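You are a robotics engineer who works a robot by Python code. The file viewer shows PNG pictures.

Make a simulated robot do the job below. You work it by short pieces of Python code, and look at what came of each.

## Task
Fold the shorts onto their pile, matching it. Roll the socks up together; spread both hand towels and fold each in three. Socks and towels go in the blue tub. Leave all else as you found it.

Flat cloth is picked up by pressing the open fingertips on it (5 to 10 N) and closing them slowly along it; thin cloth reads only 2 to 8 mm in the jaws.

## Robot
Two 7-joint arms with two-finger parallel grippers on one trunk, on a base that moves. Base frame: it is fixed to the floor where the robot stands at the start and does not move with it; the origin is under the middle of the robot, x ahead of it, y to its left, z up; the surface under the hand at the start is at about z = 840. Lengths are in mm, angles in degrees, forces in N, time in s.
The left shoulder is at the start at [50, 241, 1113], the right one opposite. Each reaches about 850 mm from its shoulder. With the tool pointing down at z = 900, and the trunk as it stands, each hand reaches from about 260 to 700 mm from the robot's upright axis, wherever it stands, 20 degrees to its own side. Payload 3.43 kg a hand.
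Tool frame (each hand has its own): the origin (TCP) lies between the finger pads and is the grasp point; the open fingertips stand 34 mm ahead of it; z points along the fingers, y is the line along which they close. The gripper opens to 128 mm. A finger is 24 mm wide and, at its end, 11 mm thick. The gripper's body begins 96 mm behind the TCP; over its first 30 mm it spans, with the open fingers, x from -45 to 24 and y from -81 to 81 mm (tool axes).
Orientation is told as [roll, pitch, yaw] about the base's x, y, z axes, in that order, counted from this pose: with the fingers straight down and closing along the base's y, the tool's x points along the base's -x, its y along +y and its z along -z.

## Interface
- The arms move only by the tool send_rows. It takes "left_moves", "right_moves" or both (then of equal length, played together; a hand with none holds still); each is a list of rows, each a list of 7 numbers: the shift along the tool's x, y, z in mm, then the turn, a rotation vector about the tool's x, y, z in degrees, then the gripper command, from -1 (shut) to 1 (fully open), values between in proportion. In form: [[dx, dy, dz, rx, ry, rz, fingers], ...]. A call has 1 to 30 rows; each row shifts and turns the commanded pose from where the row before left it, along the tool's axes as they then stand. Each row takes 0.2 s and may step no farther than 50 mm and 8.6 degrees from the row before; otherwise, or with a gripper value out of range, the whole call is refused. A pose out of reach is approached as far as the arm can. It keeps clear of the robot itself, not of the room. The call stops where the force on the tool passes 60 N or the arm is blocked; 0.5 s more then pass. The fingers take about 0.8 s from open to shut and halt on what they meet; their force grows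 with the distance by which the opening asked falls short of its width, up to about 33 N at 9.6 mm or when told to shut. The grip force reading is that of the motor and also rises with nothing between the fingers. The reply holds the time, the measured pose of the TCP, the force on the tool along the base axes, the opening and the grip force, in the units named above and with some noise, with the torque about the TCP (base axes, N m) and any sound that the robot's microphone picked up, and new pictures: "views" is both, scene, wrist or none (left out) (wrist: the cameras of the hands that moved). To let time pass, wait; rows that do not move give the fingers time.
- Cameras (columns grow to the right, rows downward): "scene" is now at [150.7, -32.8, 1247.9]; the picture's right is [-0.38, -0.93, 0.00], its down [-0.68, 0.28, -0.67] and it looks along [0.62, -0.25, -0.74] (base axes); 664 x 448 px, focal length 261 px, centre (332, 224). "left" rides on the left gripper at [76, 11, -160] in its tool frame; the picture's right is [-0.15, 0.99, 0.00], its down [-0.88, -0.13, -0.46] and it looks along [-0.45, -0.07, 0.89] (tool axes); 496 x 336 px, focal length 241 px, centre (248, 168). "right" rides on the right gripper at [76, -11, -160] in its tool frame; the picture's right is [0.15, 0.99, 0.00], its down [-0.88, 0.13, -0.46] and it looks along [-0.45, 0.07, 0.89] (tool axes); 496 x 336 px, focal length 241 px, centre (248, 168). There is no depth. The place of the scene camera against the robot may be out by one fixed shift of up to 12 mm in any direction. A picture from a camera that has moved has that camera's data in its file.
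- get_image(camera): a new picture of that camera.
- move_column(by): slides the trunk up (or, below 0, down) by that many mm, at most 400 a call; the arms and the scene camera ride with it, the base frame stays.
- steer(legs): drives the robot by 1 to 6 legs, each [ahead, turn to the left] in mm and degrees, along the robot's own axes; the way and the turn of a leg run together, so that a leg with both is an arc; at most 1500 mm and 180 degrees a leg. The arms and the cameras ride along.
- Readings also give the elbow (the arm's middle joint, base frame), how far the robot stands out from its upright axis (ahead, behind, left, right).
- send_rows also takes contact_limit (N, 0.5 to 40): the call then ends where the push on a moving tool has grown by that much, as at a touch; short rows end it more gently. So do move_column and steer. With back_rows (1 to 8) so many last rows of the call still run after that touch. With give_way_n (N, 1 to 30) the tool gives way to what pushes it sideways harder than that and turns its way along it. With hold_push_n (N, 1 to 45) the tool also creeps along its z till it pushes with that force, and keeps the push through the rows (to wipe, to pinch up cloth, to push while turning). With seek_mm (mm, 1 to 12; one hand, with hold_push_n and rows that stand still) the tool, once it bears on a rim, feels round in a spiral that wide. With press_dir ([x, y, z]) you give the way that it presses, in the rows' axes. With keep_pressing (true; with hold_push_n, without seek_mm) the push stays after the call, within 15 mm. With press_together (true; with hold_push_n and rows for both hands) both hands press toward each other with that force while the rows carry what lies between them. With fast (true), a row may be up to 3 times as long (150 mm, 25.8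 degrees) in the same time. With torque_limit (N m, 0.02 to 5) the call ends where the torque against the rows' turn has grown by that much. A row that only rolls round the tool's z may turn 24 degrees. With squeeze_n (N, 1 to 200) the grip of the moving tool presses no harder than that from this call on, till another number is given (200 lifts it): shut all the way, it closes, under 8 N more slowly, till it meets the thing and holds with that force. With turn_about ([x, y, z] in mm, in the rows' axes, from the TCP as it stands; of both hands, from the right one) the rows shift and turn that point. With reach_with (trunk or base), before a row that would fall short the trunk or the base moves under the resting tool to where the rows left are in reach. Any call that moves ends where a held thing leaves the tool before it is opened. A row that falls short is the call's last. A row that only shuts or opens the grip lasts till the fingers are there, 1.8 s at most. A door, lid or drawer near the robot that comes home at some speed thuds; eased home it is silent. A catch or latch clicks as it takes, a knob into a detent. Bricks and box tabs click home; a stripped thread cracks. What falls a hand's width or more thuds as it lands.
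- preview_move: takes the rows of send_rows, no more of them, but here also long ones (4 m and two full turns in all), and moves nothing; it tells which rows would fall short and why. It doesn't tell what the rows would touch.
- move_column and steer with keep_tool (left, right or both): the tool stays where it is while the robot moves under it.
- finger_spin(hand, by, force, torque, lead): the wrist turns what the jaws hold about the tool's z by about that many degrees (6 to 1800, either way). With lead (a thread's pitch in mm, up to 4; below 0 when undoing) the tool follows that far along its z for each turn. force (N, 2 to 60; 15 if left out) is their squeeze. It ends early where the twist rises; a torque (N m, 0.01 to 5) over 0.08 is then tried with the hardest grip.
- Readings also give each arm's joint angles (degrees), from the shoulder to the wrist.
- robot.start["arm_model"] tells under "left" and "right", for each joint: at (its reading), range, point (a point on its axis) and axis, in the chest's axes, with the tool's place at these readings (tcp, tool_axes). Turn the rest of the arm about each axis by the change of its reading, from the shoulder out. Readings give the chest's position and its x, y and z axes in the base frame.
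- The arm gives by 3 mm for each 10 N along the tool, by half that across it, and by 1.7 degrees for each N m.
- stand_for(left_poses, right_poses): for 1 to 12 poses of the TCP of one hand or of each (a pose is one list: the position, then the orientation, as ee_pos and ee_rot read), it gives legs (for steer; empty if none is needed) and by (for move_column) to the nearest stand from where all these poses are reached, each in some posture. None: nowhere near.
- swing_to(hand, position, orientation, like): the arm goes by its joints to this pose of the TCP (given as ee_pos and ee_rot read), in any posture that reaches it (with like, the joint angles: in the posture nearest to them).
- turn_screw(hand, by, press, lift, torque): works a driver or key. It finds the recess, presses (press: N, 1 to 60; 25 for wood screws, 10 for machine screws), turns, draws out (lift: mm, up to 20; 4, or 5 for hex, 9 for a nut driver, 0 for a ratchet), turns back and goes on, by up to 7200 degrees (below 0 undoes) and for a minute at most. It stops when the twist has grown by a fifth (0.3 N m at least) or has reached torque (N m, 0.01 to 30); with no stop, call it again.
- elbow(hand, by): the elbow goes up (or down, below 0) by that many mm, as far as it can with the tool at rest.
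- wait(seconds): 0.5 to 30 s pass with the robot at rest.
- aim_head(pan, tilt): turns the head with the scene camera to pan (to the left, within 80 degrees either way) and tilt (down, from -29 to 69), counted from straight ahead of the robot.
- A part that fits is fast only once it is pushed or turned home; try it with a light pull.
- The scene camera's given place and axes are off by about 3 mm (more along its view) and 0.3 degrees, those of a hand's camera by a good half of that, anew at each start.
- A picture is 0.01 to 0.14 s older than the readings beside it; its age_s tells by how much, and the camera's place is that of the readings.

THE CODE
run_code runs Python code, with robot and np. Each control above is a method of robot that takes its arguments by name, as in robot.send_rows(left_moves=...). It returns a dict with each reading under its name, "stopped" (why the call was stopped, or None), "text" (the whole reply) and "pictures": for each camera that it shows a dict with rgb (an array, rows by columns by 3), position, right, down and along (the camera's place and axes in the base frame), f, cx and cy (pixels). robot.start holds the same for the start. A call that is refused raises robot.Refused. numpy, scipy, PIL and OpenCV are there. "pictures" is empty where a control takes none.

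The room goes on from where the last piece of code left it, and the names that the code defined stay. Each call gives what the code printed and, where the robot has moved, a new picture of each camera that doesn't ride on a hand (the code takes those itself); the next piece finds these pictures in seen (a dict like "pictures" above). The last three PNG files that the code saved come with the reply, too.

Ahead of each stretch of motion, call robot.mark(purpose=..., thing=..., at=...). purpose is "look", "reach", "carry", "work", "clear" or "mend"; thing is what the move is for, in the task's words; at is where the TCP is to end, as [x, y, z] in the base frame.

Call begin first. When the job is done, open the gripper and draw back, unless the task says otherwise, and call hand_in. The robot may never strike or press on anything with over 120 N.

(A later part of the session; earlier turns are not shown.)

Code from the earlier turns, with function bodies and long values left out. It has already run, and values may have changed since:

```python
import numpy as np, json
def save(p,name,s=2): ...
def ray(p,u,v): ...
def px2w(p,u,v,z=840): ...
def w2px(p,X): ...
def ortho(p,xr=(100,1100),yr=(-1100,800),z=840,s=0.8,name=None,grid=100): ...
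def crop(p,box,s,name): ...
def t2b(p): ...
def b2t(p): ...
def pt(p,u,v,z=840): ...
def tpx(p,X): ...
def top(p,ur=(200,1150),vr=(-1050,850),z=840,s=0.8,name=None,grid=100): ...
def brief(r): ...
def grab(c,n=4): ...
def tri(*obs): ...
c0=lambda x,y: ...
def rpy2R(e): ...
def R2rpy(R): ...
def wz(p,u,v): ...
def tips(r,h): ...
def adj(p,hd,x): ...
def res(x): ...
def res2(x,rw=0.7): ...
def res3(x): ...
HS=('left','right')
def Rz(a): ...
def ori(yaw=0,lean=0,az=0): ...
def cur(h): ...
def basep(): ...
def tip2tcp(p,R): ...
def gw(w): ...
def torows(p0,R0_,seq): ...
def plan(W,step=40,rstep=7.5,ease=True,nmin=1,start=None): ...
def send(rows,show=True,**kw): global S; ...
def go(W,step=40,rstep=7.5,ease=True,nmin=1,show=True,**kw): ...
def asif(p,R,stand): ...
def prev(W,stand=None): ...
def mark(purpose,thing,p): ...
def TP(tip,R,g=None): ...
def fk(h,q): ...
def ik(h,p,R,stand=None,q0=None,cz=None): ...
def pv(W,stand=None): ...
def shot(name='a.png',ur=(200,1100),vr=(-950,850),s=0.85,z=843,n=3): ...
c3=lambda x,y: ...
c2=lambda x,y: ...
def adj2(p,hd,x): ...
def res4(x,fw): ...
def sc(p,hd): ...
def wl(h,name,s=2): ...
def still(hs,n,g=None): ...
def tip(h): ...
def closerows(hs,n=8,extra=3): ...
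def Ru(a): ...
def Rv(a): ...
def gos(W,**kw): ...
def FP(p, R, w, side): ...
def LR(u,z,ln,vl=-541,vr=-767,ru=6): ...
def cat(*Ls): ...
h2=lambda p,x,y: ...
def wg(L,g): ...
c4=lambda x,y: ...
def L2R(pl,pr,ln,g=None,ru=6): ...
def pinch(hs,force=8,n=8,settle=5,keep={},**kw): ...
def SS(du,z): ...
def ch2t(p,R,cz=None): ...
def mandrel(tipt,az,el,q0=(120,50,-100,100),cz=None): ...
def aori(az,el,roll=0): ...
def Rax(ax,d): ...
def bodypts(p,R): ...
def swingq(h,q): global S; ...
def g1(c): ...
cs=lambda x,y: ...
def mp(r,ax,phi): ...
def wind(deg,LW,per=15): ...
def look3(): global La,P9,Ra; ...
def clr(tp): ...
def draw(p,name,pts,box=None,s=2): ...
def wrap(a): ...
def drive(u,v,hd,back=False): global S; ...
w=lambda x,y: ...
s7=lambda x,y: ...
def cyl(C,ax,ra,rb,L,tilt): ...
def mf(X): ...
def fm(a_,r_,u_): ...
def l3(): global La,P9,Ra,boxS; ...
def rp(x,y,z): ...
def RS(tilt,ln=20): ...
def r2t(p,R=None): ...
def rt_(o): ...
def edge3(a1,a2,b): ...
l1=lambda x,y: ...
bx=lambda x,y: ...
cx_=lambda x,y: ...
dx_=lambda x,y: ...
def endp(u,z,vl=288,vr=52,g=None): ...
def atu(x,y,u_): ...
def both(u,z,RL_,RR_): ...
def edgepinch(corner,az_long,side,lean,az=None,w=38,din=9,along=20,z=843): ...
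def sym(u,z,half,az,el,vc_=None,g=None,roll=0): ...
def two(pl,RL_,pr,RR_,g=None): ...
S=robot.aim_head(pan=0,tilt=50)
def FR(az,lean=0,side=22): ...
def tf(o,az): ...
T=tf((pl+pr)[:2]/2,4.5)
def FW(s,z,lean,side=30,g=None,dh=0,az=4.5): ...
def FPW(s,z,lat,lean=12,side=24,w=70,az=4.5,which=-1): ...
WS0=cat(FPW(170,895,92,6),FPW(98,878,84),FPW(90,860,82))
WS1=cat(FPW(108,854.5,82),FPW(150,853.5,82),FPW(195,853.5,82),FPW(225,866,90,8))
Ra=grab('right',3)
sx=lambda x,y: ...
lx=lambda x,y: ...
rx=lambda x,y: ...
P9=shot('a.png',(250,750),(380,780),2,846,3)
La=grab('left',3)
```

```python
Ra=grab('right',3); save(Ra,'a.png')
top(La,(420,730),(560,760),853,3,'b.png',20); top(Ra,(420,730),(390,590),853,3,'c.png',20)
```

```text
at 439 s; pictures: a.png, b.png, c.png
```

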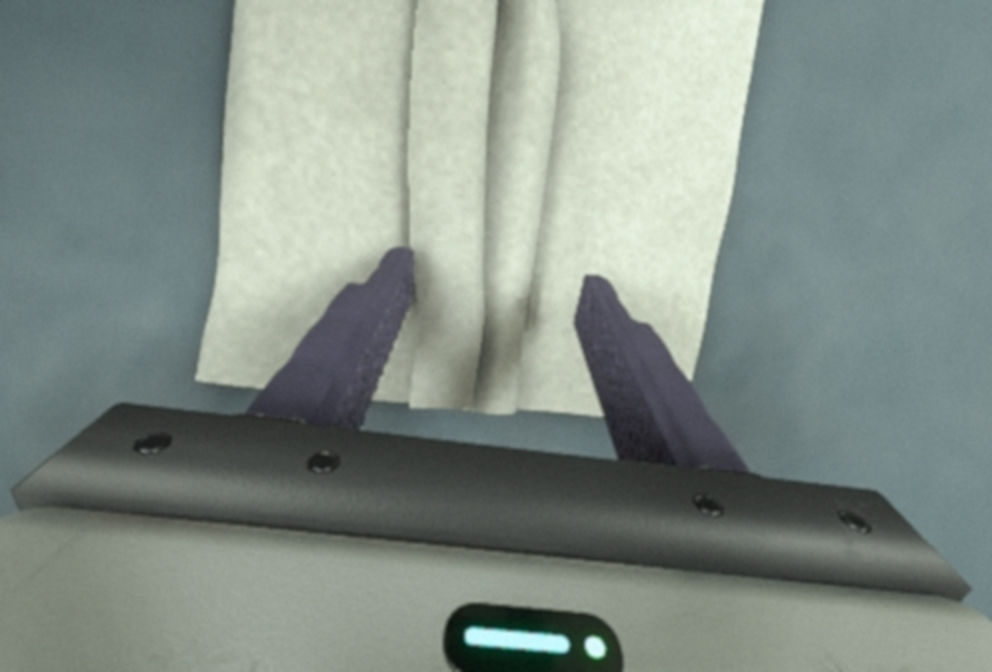

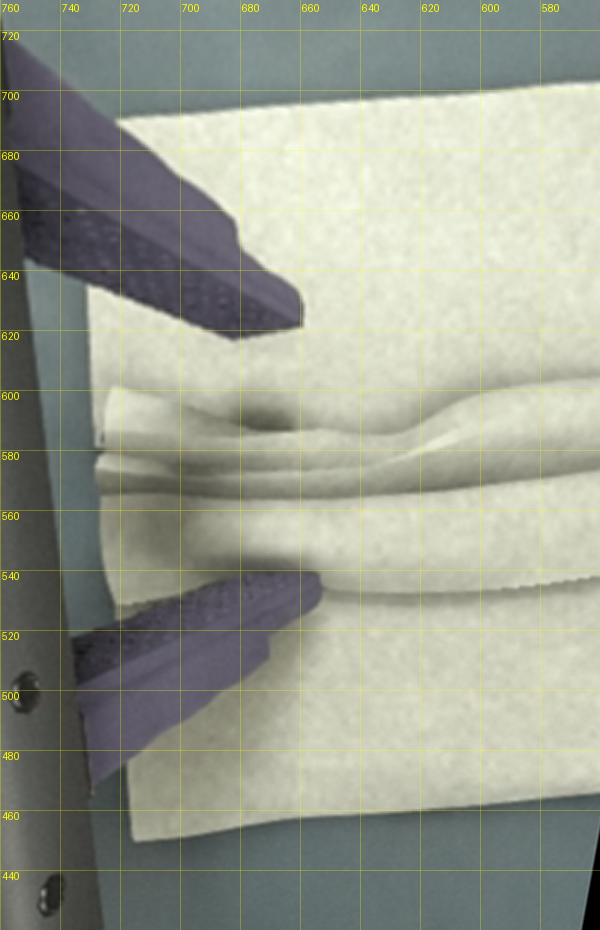

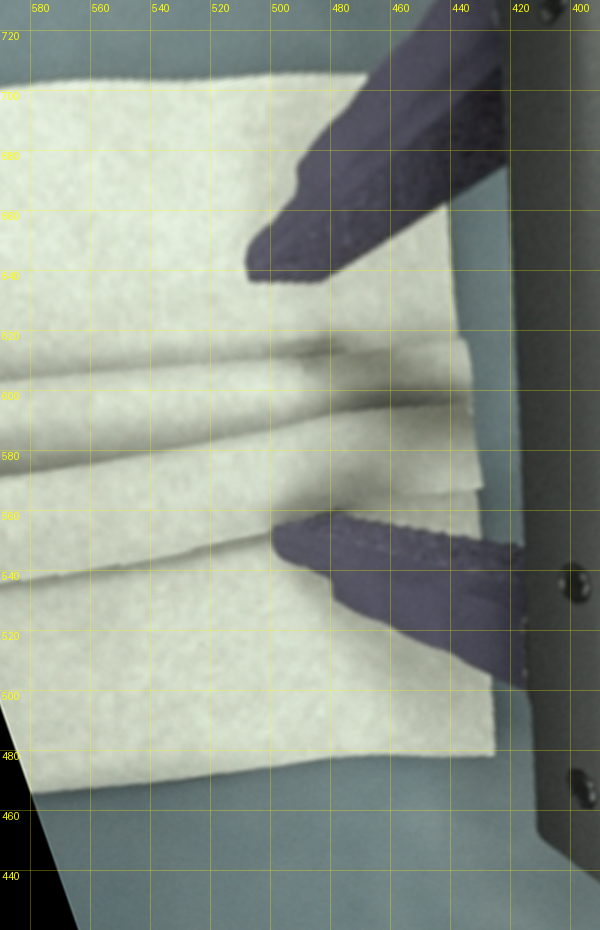

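```python
FL,FR_=FR(5.5,0,22)
cl=np.array([469,689,846.]); cr=np.array([492,455,846.])
pl=cl+FL[:,0]*11; pr=cr+FR_[:,0]*11
tl,tr=tip('left'),tip('right')
WP=cat(two(tl+[-8,2,22],FR(4.5,6,23)[0],tr+[-8,-2,22],FR(4.5,6,23)[1],gw(60)),two(pl+[10,6,42],FL,pr+[10,-6,42],FR_,gw(44)),two(pl+[0,2,6],FL,pr+[0,-2,6],FR_,gw(40)))
mark('mend','hand towels',WP['left'][-1][0])
gos(WP,step=22,show=False)
pinch(['left','right'],force=6,n=7,settle=4,keep={'left':-1,'right':1})
La=grab('left',2); Ra=grab('right',2); crop(La,(130,20,370,220),4,'a.png'); crop(Ra,(130,20,370,220),4,'b.png'); P9=g1('scene'); crop(P9,(200,130,450,330),4,'c.png')
```

```text
pressed [('left', array([470. , 678.6, 851.1]), [1.6, 1.7, 2.5]), ('right', array([490.9, 465.5, 852.5]), [-0.5, 0.9, 2.3])]
t 445.3 stopped None
left [485.4 690.1 881.9] [0.1, 22.1, 76.8] F [-2.8, 0.3, 6.9] w 9.6 gf 33.5 q [80.8, 51.2, -80.1, 103.6, -81.7, 76.2, -36.9] elb [ 265.  990. 1081.]
right [508.9 456.8 882.4] [0.2, 22.3, -103.6] F [-3.1, 1.4, 5.7] w 7.8 gf 6.2 q [99.2, 36.5, -104.2, 97.5, -70.4, 62.0, -36.8] elb [ 364.  114. 1148.]
base [ 33. 507.] 3.1 chest z 1110.8
  >> left joints allow a turn about the tool's z of: [130.0, -210.0]
  >> right joints allow a turn about the tool's z of: [230.0, -130.0]
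  >> stops so far: 1
[array([486.6, 677.4, 850.4]), array([507.9, 469.6, 850.9])]
at 445 s; pictures: scene, a.png, b.png, c.png
```

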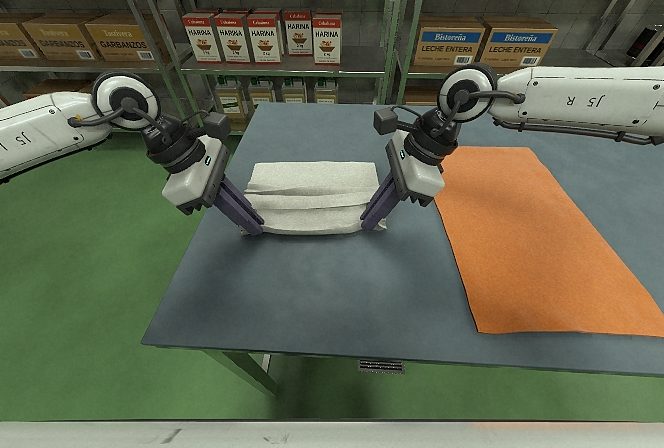

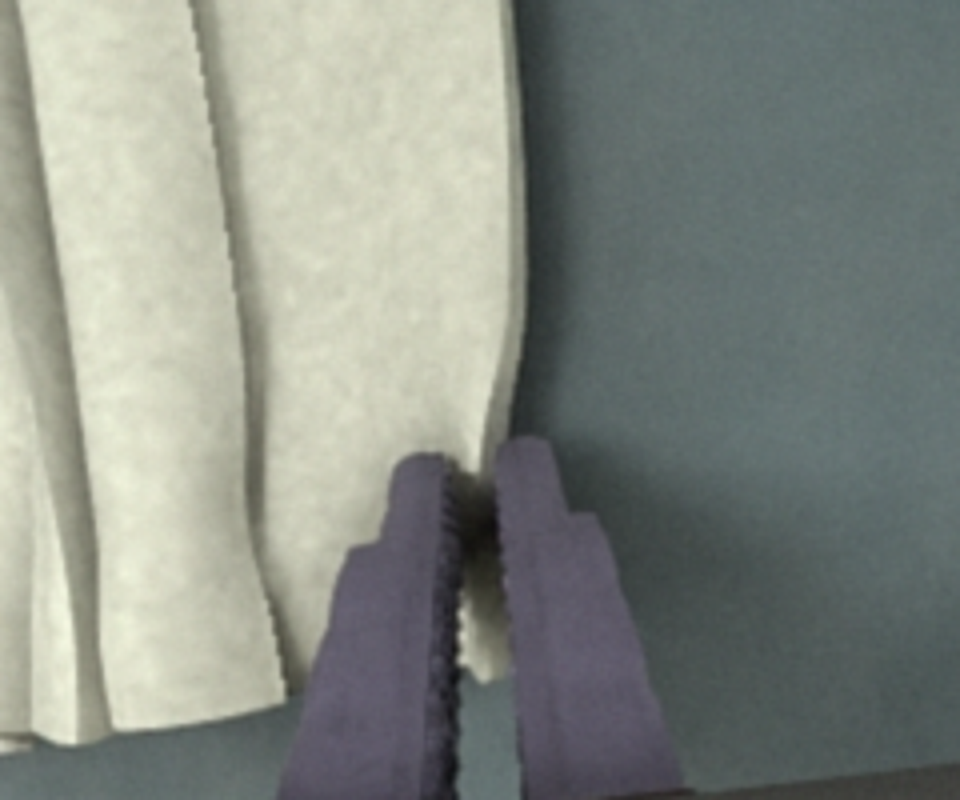

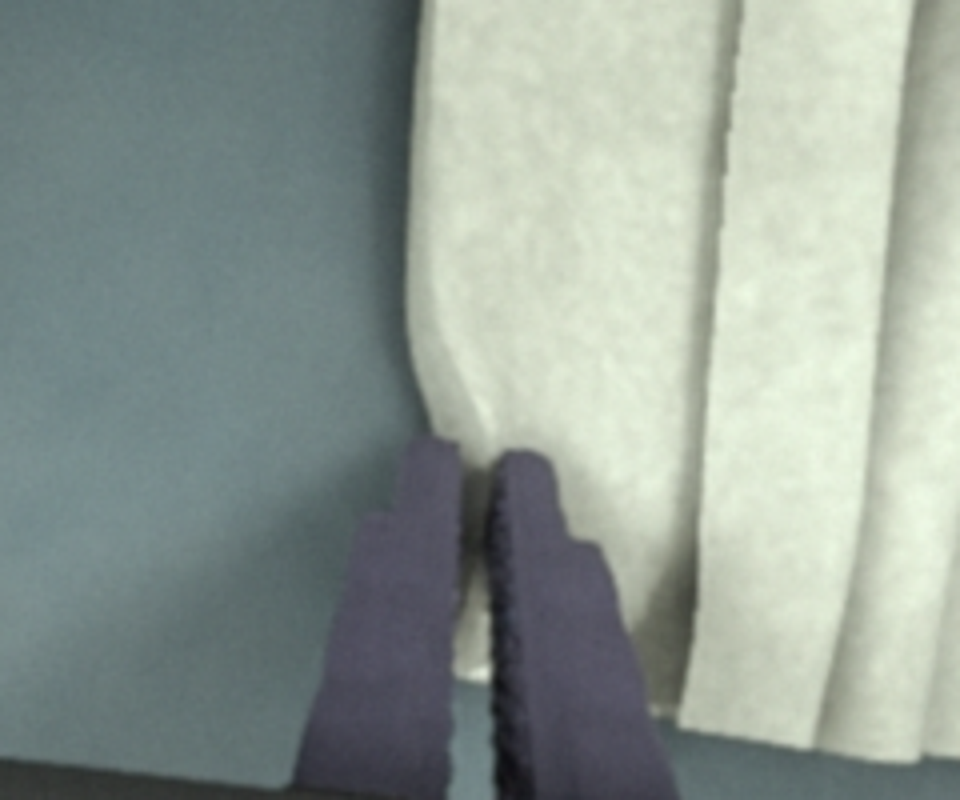

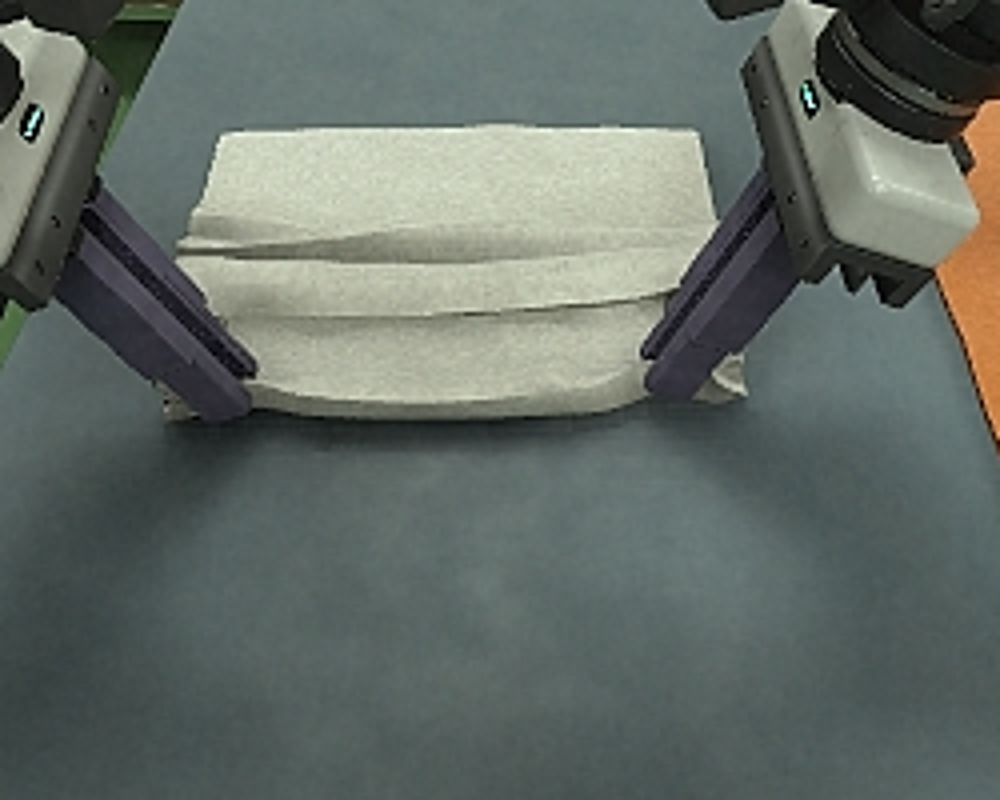

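```python
tl,tr=tip('left'),tip('right')
T=tf((tl+tr)[:2]/2,5.0); hw=np.linalg.norm(tl-tr)/2+4; print(hw)
W=cat(FW(2,880,0,22,-1,az=5.3),FW(25,1020,-4,25,az=5),FW(40,1175,-8,32,az=5))
mark('mend','hand towels',W['left'][-1][0])
gos(W,step=36)
La=grab('left',1); Ra=grab('right',1); save(La,'a.png'); save(Ra,'b.png'); P9=g1('scene'); crop(P9,(170,0,480,300),3,'c.png')
```

```text
108.42674559437407
t 448.1 stopped None
left [ 531.3  701.5 1199.8] [9.3, 31.4, 81.1] F [-0.5, -0.8, -1.0] w 7.5 gf 25.7 q [113.1, 30.5, -72.3, 53.6, -56.5, 111.7, -43.0] elb [ 314.  905. 1225.]
right [ 553.3  452.8 1201. ] [-9.5, 31.3, -108.7] F [-0.3, 0.3, -1.3] w 4.4 gf 33.2 q [119.2, 18.9, -87.7, 45.8, -44.8, 105.0, -47.0] elb [ 361.  201. 1258.]
base [ 33. 507.] 3.1 chest z 1111.0
  >> left joints allow a turn about the tool's z of: [130.0, -230.0]
  >> right joints allow a turn about the tool's z of: [240.0, -130.0]
  >> stops so far: 1
at 449 s; pictures: scene, a.png, b.png, c.png
```

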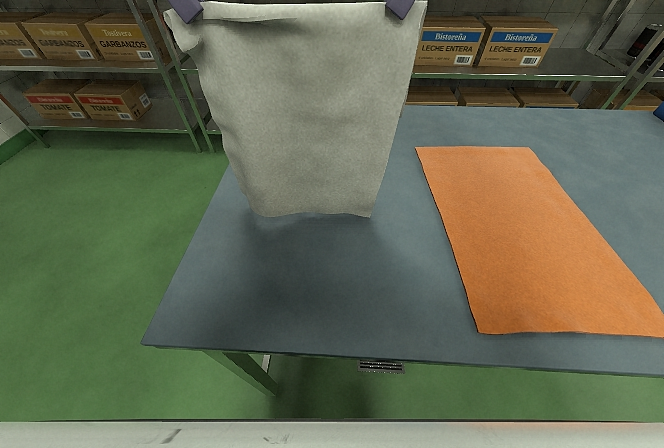

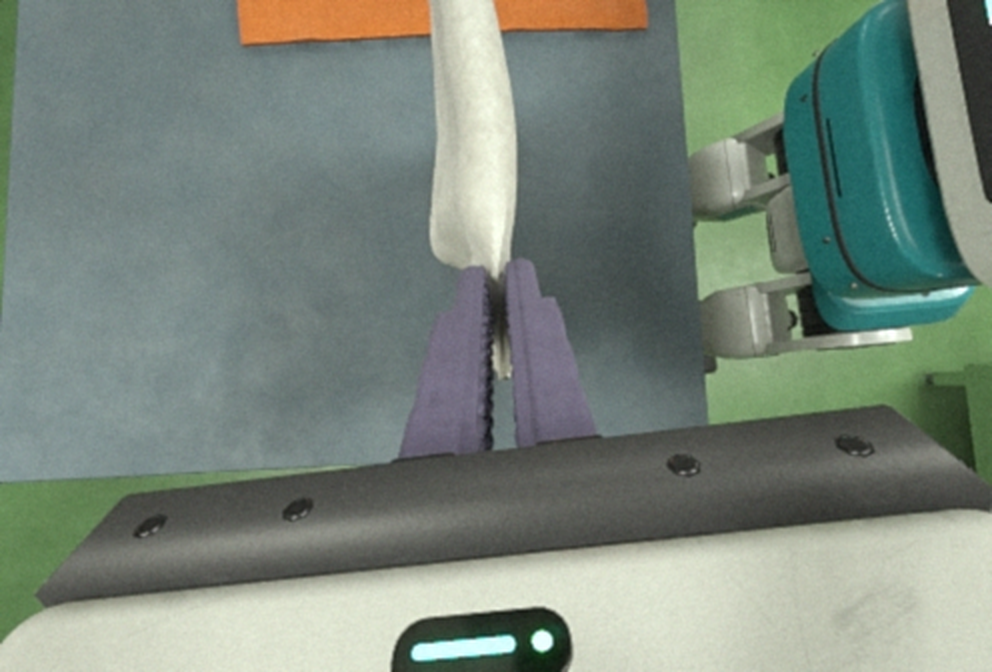

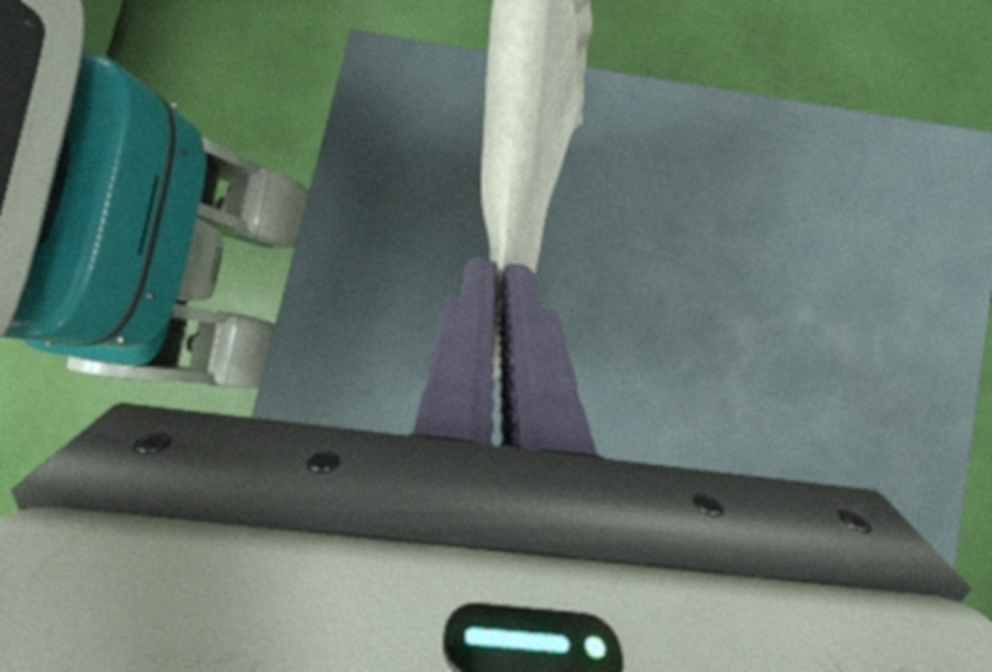

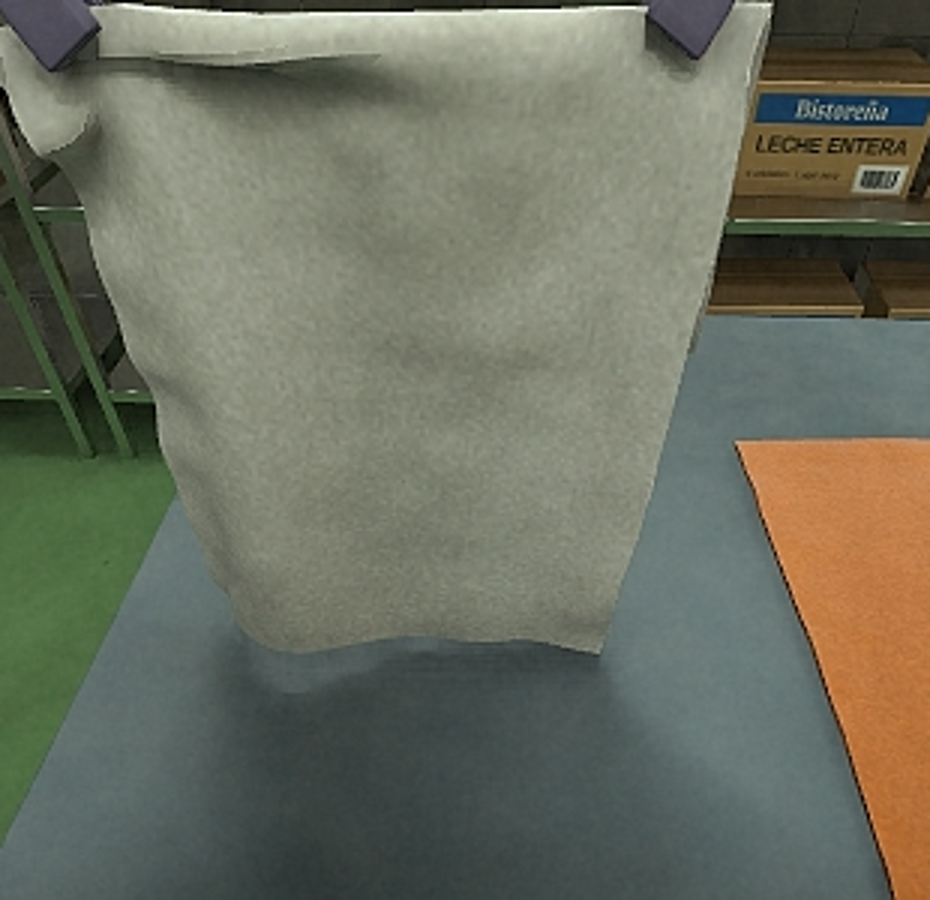

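```python
P9=g1('scene'); crop(P9,(360,0,440,150),7,'a.png'); crop(P9,(160,0,300,230),4,'b.png')
print(tip('left'),tip('right'))
for nm,x,y,u_ in [('botR',600,652,555),('botM',420,636,548),('botL',290,652,530),('flapR',692,352,565),('topR',770,5,552)]: print(nm,atu(170+x/3,y/3,u_))
```

```text
[ 528.85541283  683.36926831 1171.16072956] [ 547.66588986  470.17922872 1172.346825  ]
botR [555. 454. 818.]
botM [548. 583. 835.]
botL [530. 673. 833.]
flapR [ 565.  432. 1041.]
topR [ 552.  434. 1177.]
at 452 s; pictures: a.png, b.png
```

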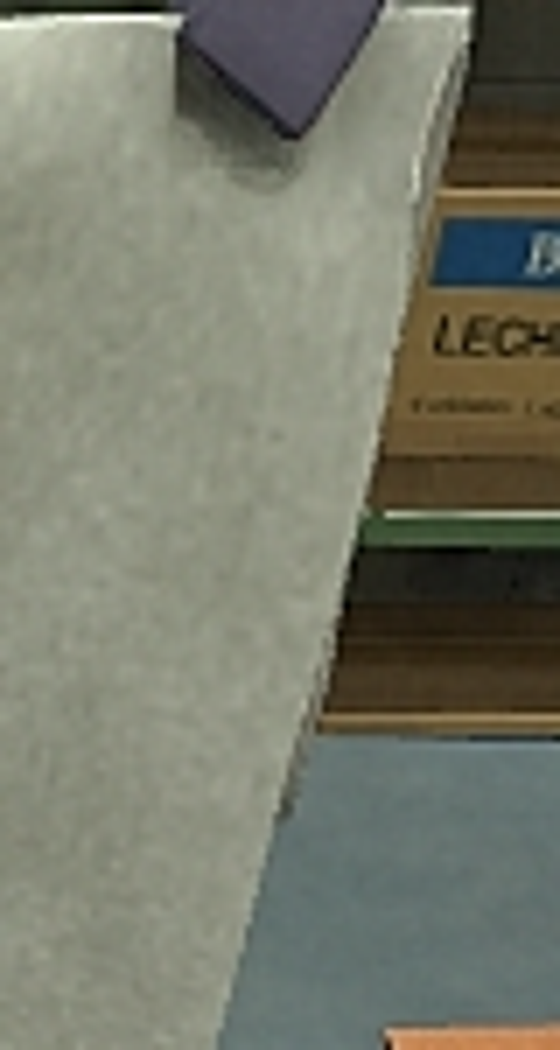

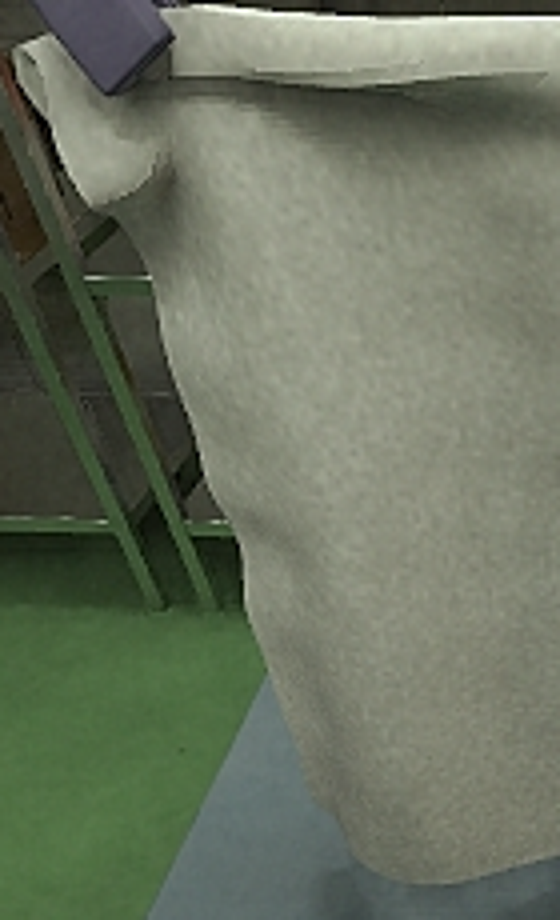

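```python
def FW2(s,z,lean,side=22,g=None,dh=0,az=5,yl=0,yr=0,dz=0):
    A_,B_=FR(az,lean,side); return two(T(s,hw+dh,z+dz),Rz(yl)@A_,T(s,-hw-dh,z),Rz(yr)@B_,g)
W=cat(FW2(10,1158,-8,22,-1,1,yl=12,dz=-5),FW2(-55,1098,-15,19,dh=1,yl=14,dz=-8),FW2(-115,1025,-30,20,dh=1,yl=10,dz=-8))
mark('work','hand towels',W['left'][-1][0])
gos(W,step=26)
La=grab('left',1); Ra=grab('right',1); save(La,'a.png'); save(Ra,'b.png'); P9=g1('scene'); crop(P9,(130,80,500,350),3,'c.png')
```

```text
t 454.8 stopped None
left [ 385.3  688.5 1044.8] [31.8, 17.2, 96.5] F [0.9, -0.6, 1.4] w 7.3 gf 25.3 q [101.7, 51.9, -82.8, 99.9, -44.0, 97.7, -15.7] elb [ 260.  993. 1156.]
right [ 409.6  445.1 1051.8] [-31.7, 17.2, -113.9] F [1.2, 1.1, 2.3] w 4.4 gf 33.0 q [109.5, 33.2, -93.9, 89.0, -38.0, 95.8, -26.3] elb [ 359.  130. 1201.]
base [ 33. 507.] 3.1 chest z 1112.0
  >> left joints allow a turn about the tool's z of: [170.0, -220.0]
  >> right joints allow a turn about the tool's z of: [230.0, -160.0]
  >> stops so far: 1
at 456 s; pictures: scene, a.png, b.png, c.png
```

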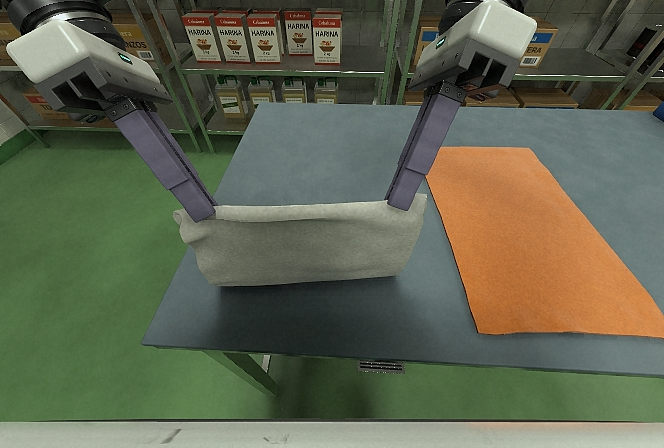

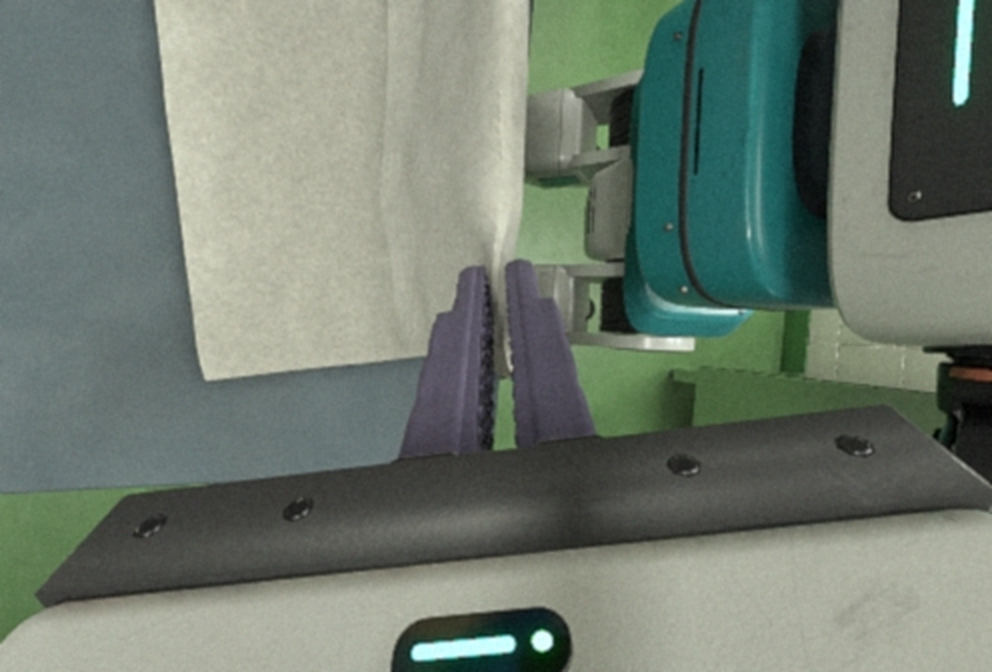

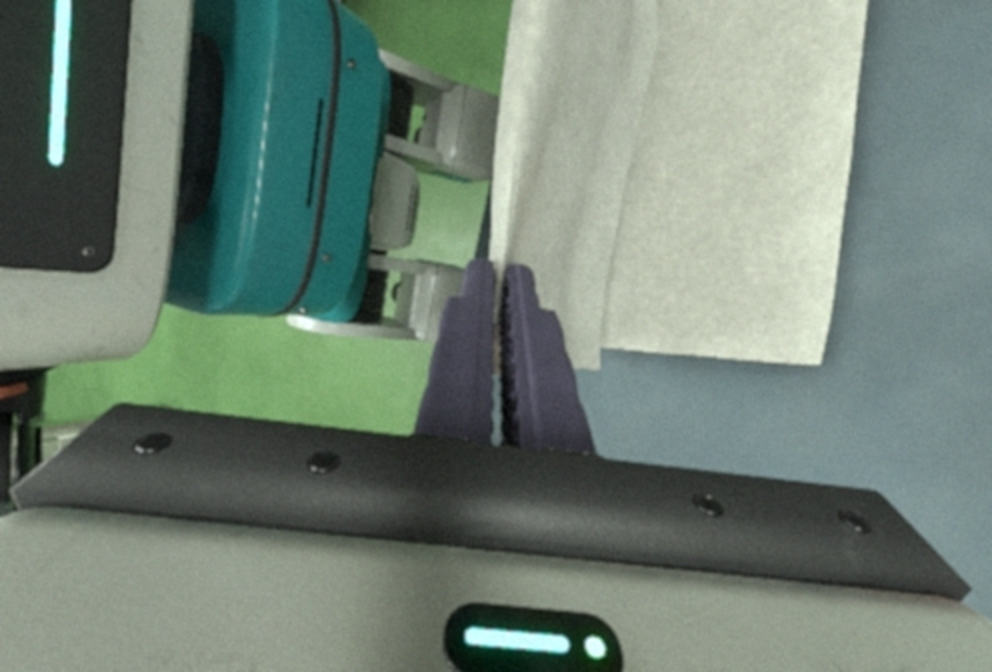

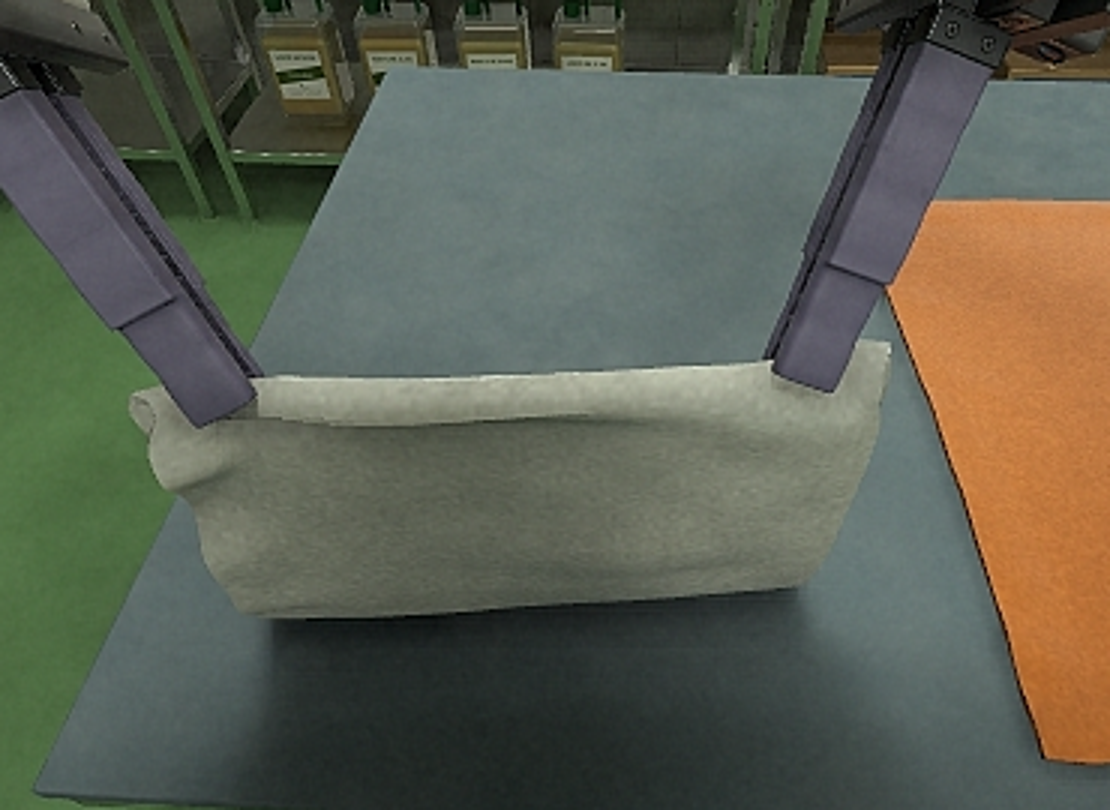

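```python
hl=pt(La,205/2,380/2,843); hr=pt(Ra,822/2,365/2,843); print(hl,hr,pt(La,170/2,150/2,843),pt(Ra,850/2,170/2,843))
print('sides',pt(La,330/2,366/2,843),pt(Ra,680/2,354/2,843))
print(tip('left'),tip('right'))
def onu(p,x,y,u_):
    o_,d_=rt_((p,x,y)); return (o_+d_*(u_-o_[0])/d_[0]).round()
for u_ in (395,405,415): print(onu(Ra,300,184,u_),onu(La,197,165,u_-20))
print(tri(h2(Ra,497,375),(P9,130+890/3,80+345/3)),tri(h2(La,508,378),(P9,130+133/3,80+400/3)))
```

```text
[485.95258885 738.19566211 843.        ] [540.51854422 447.30983643 843.        ] [515.80396339 597.24481538 843.        ] [521.66470851 566.75973401 843.        ]
sides [409.96110271 724.99745917 843.        ] [457.35250477 430.13019469 843.        ]
[ 372.73080612  673.11117025 1017.19594061] [ 392.56150138  455.25627431 1024.16611094]
[395. 396. 800.] [375. 695. 875.]
[405. 404. 845.] [385. 695. 912.]
[415. 412. 889.] [395. 694. 949.]
(array([ 406.3,  420.3, 1031.6]), [1.4, 1.4]) (array([ 367.9,  706.7, 1025.7]), [3.5, 3.5])
at 456 s; pictures: none, as the robot has not moved
```

```python
T=tf((495.5,590.5),10.5)
def FW3(s,z,lean,skew,side=20,g=None,h=110,dz=0,az=11,yl=0):
    A_,B_=FR(az,lean,side); return two(T(s-skew,h,z+dz),Rz(yl)@A_,T(s+skew,-h,z),B_,g)
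W=cat(FW3(-150,990,-28,2,dz=-7,yl=6),FW3(-124,972,-28,5,dz=-7,yl=4),FW3(-62,925,-32,7,dz=-4),FW3(0,866,-35,8))
mark('work','hand towels',W['left'][-1][0])
gos(W,step=16)
La=grab('left',2); Ra=grab('right',2); save(La,'a.png'); save(Ra,'b.png'); P9=grab('scene',2); P9=sc(P9,S['robot x, y, heading'][2]); crop(P9,(190,170,440,330),4,'c.png')
```

```text
t 460.1 stopped None
left [483.5 712.  892.4] [36.5, 16.1, 94.2] F [-2.3, -4.6, 0.4] w 7.3 gf 25.5 q [86.3, 37.6, -90.5, 68.4, -54.2, 98.8, -42.7] elb [ 318.  936. 1094.]
right [543.6 475.7 892.9] [-36.6, 16.4, -109.7] F [-0.4, 4.4, 2.1] w 4.4 gf 32.8 q [88.6, -1.4, -102.2, 20.6, -49.3, 111.3, -65.6] elb [ 404.  313. 1100.]
base [ 33. 507.] 3.1 chest z 1111.4
  >> left joints allow a turn about the tool's z of: [130.0, -230.0]
  >> right joints allow a turn about the tool's z of: [240.0, -110.0]
  >> stops so far: 1
at 460 s; pictures: scene, a.png, b.png, c.png
```

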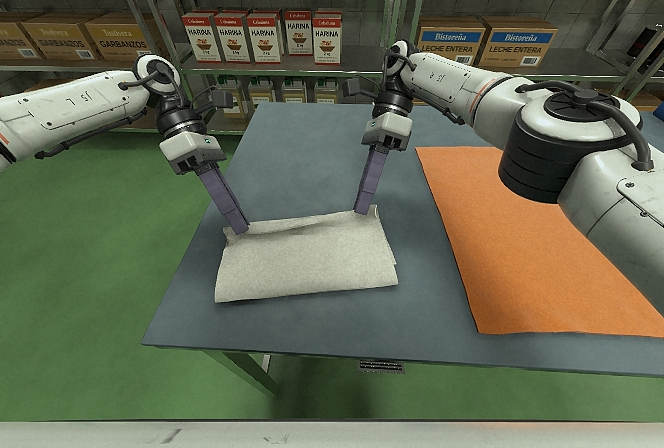

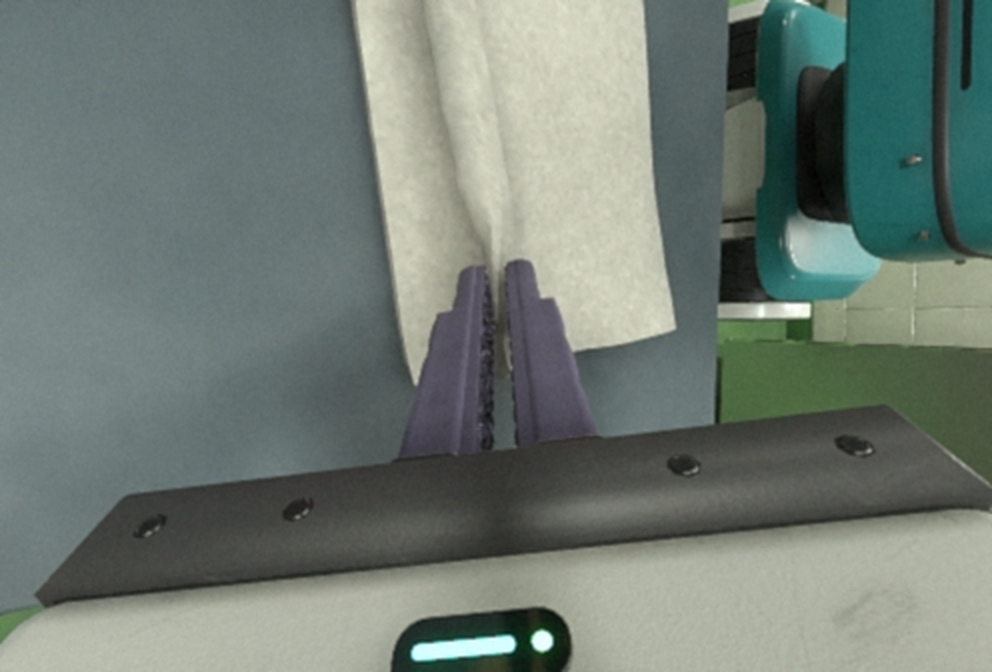

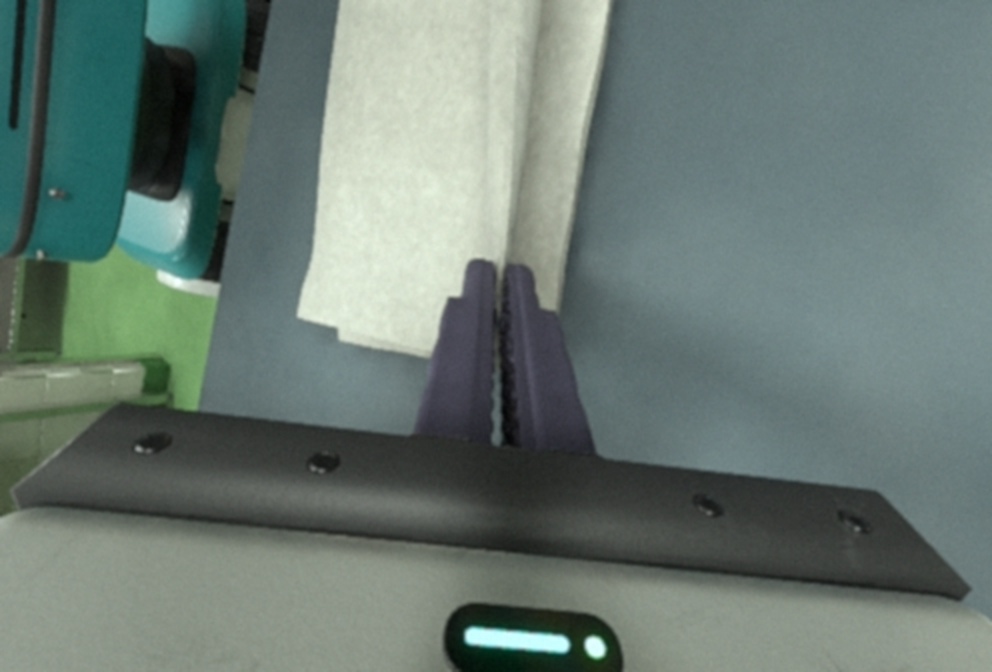

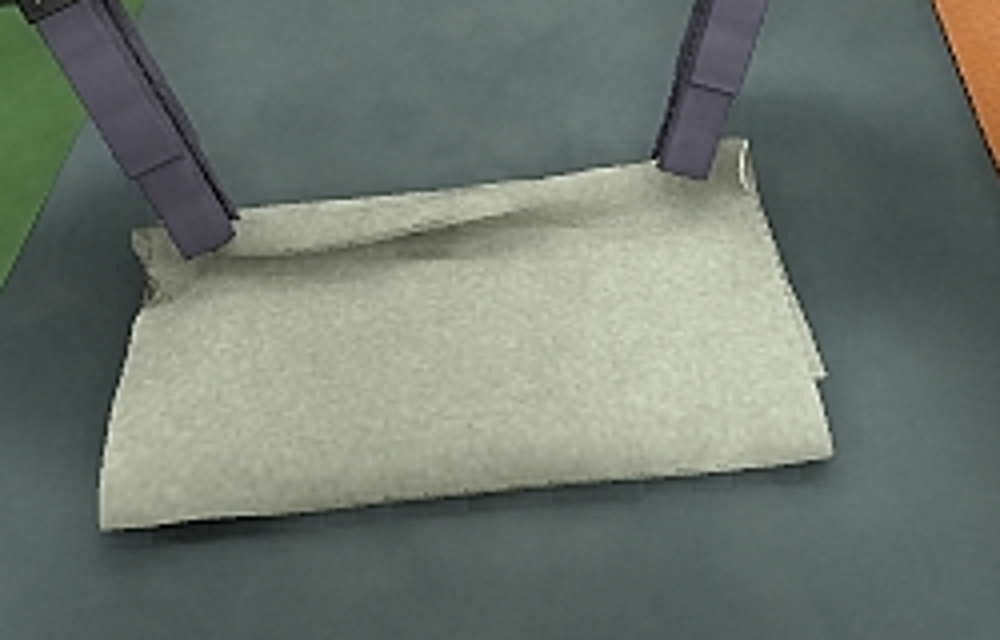

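```python
print('fold2 R',tri(h2(Ra,297,318),(P9,190+832/4,170+455/4)),'flap R',tri(h2(Ra,338,340),(P9,190+825/4,170+376/4)))
print('fold2 L',tri(h2(La,675,329),(P9,190+100/4,170+528/4)))
print('hem L',pt(La,415/2,385/2,843),pt(La,375/2,150/2,843),'hem R',pt(Ra,558/2,310/2,843),pt(Ra,590/2,120/2,843))
print('top R',tri(h2(Ra,497,365),(P9,190+747/4,170+140/4)),'top L',tri(h2(La,508,368),(P9,190+135/4,170+230/4)))
print(tip('left'),tip('right'))
```

```text
fold2 R (array([383.1, 418.8, 851.3]), [0.1, 0.1]) flap R (array([421. , 418.1, 849.9]), [0.9, 0.9])
fold2 L (array([334.7, 709.3, 855.1]), [1.8, 1.8])
hem L [492.74745182 739.95516803 843.        ] [513.59065997 640.58192783 843.        ] hem R [544.88687171 482.03779491 843.        ] [530.4791789  563.17047413 843.        ]
top R (array([539.3, 451.2, 872.3]), [4.0, 4.0]) top L (array([465.4, 729.8, 876.2]), [0.1, 0.1])
[467.88449909 697.13569159 866.1408169 ] [523.46365531 483.688666   866.71476322]
at 460 s; pictures: none, as the robot has not moved
```

```python
mark('clear','hand towels',(470,710,940))
gos(cat(FW3(6,866,-35,8,h=108.5,g=gw(14))),step=4,ease=False,show=False)
W=cat(FW3(22,874,-32,8,h=109,g=gw(40)),FW3(34,900,-22,6,h=114,g=gw(48)),
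      two(T(0,135,925),Rz(11)@Rz(45)@Rv(-5)@Ru(-22)@ori(90),T(5,-135,925),Rz(11)@Rz(-45)@Rv(-5)@Ru(22)@ori(-90),gw(42)),
      two(T(-25,132,905),aori(11-14,-62,0),T(-20,-132,905),aori(11+12,-62,0),gw(38)))
gos(W,step=16,rstep=8.2)
P9=shot('a.png',(280,620),(390,780),2.4,850,4); La=grab('left',3); Ra=grab('right',3); top(La,(380,560),(620,780),848,5,'b.png',20); top(Ra,(420,600),(390,550),848,5,'c.png',20)
```

```text
NOT SENT: right hand would fall short: row 1 (row 1: joint 6 at its end (1 is at the shoulder); short by 17.0 mm and 2.0 degrees; another posture of the arm reaches the last pose; with reach_with the robot looks for a place from which the rows are in reach)
at 461 s; pictures: scene, a.png, b.png, c.png
```

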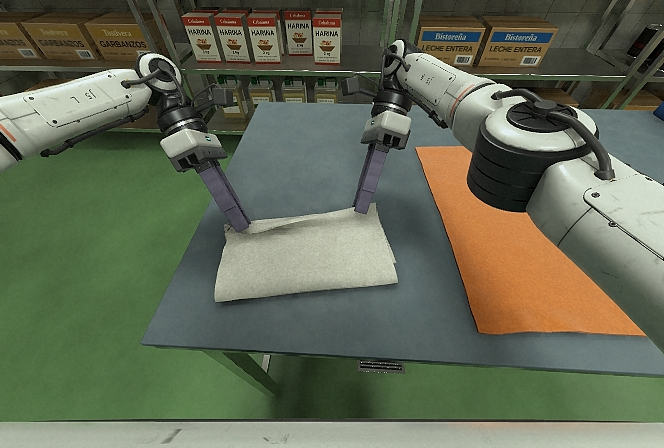

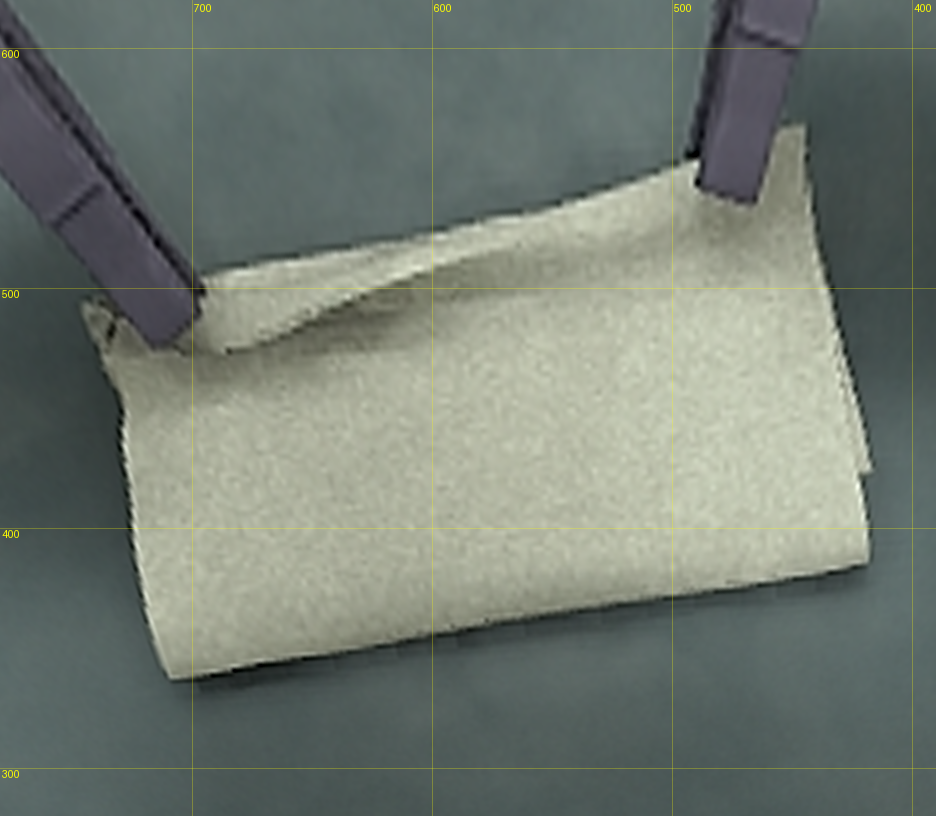

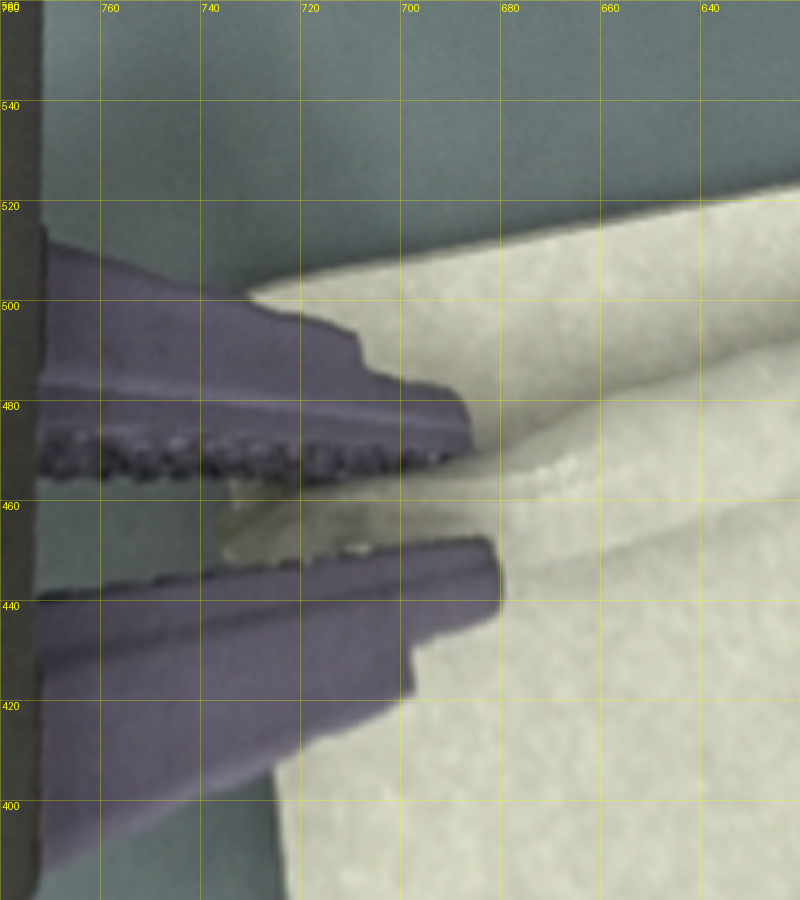

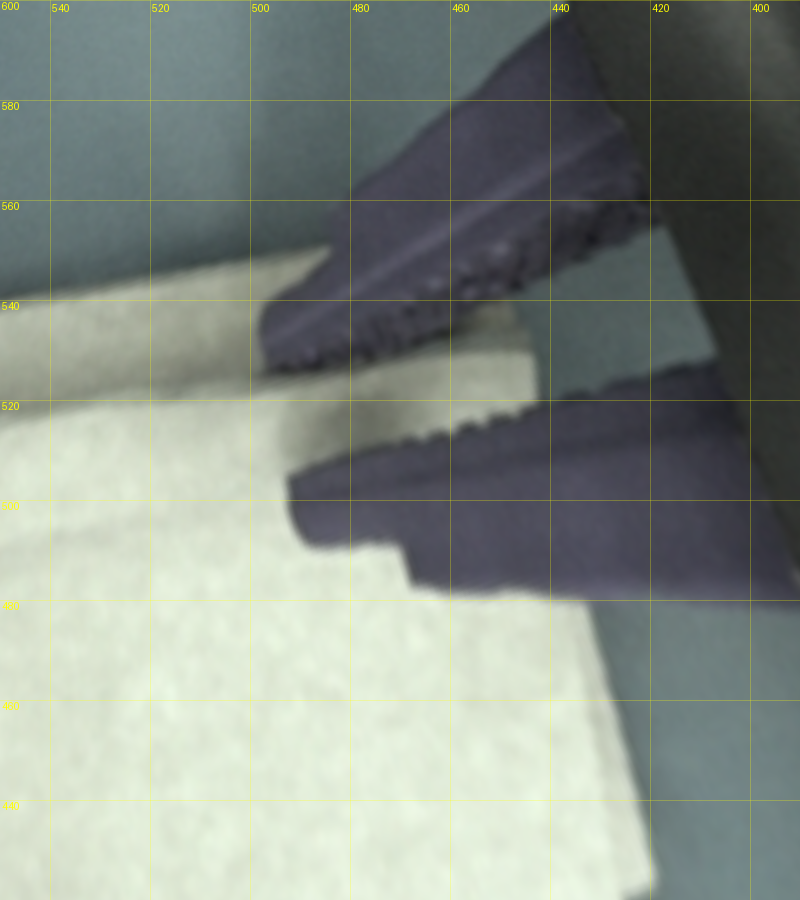

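```python
W=cat(FW3(20,871,-24,8,h=109,g=gw(42)),FW3(36,880,-14,7,h=111,g=gw(50)),FW3(40,905,-8,6,h=118,g=gw(48)),
      two(T(5,135,922),Rz(11)@Rv(-8)@Ru(-20)@ori(135),T(12,-135,922),Rz(11)@Rv(-8)@Ru(20)@ori(-135),gw(42)),
      two(T(-22,130,905),aori(11-14,-62,0),T(-12,-130,905),aori(11+12,-62,0),gw(38)))
gos(W,step=16,rstep=8.2)
P9=shot('a.png',(280,620),(390,780),2.4,850,4); La=grab('left',3); Ra=grab('right',3); top(La,(380,560),(620,780),848,5,'b.png',20); top(Ra,(420,600),(390,550),848,5,'c.png',20)
```

```text
t 465.0 stopped None
left [434.1 715.1 934.5] [-0.3, 27.9, 157.9] F [2.9, -1.0, -0.9] w 39.0 gf 0.0 q [102.6, 56.9, -95.7, 137.8, -108.9, 81.3, 76.7] elb [ 239. 1009. 1150.]
right [493.1 454.7 935. ] [0.3, 28.1, -175.6] F [1.1, 0.3, 0.1] w 39.0 gf 0.0 q [120.4, 32.2, -116.1, 122.5, -101.1, 59.0, 74.0] elb [ 343.  132. 1241.]
base [ 33. 507.] 3.1 chest z 1111.0
  >> left joints allow a turn about the tool's z of: [250.0, -100.0]
  >> right joints allow a turn about the tool's z of: [100.0, -250.0]
  >> stops so far: 1
at 465 s; pictures: scene, a.png, b.png, c.png
```

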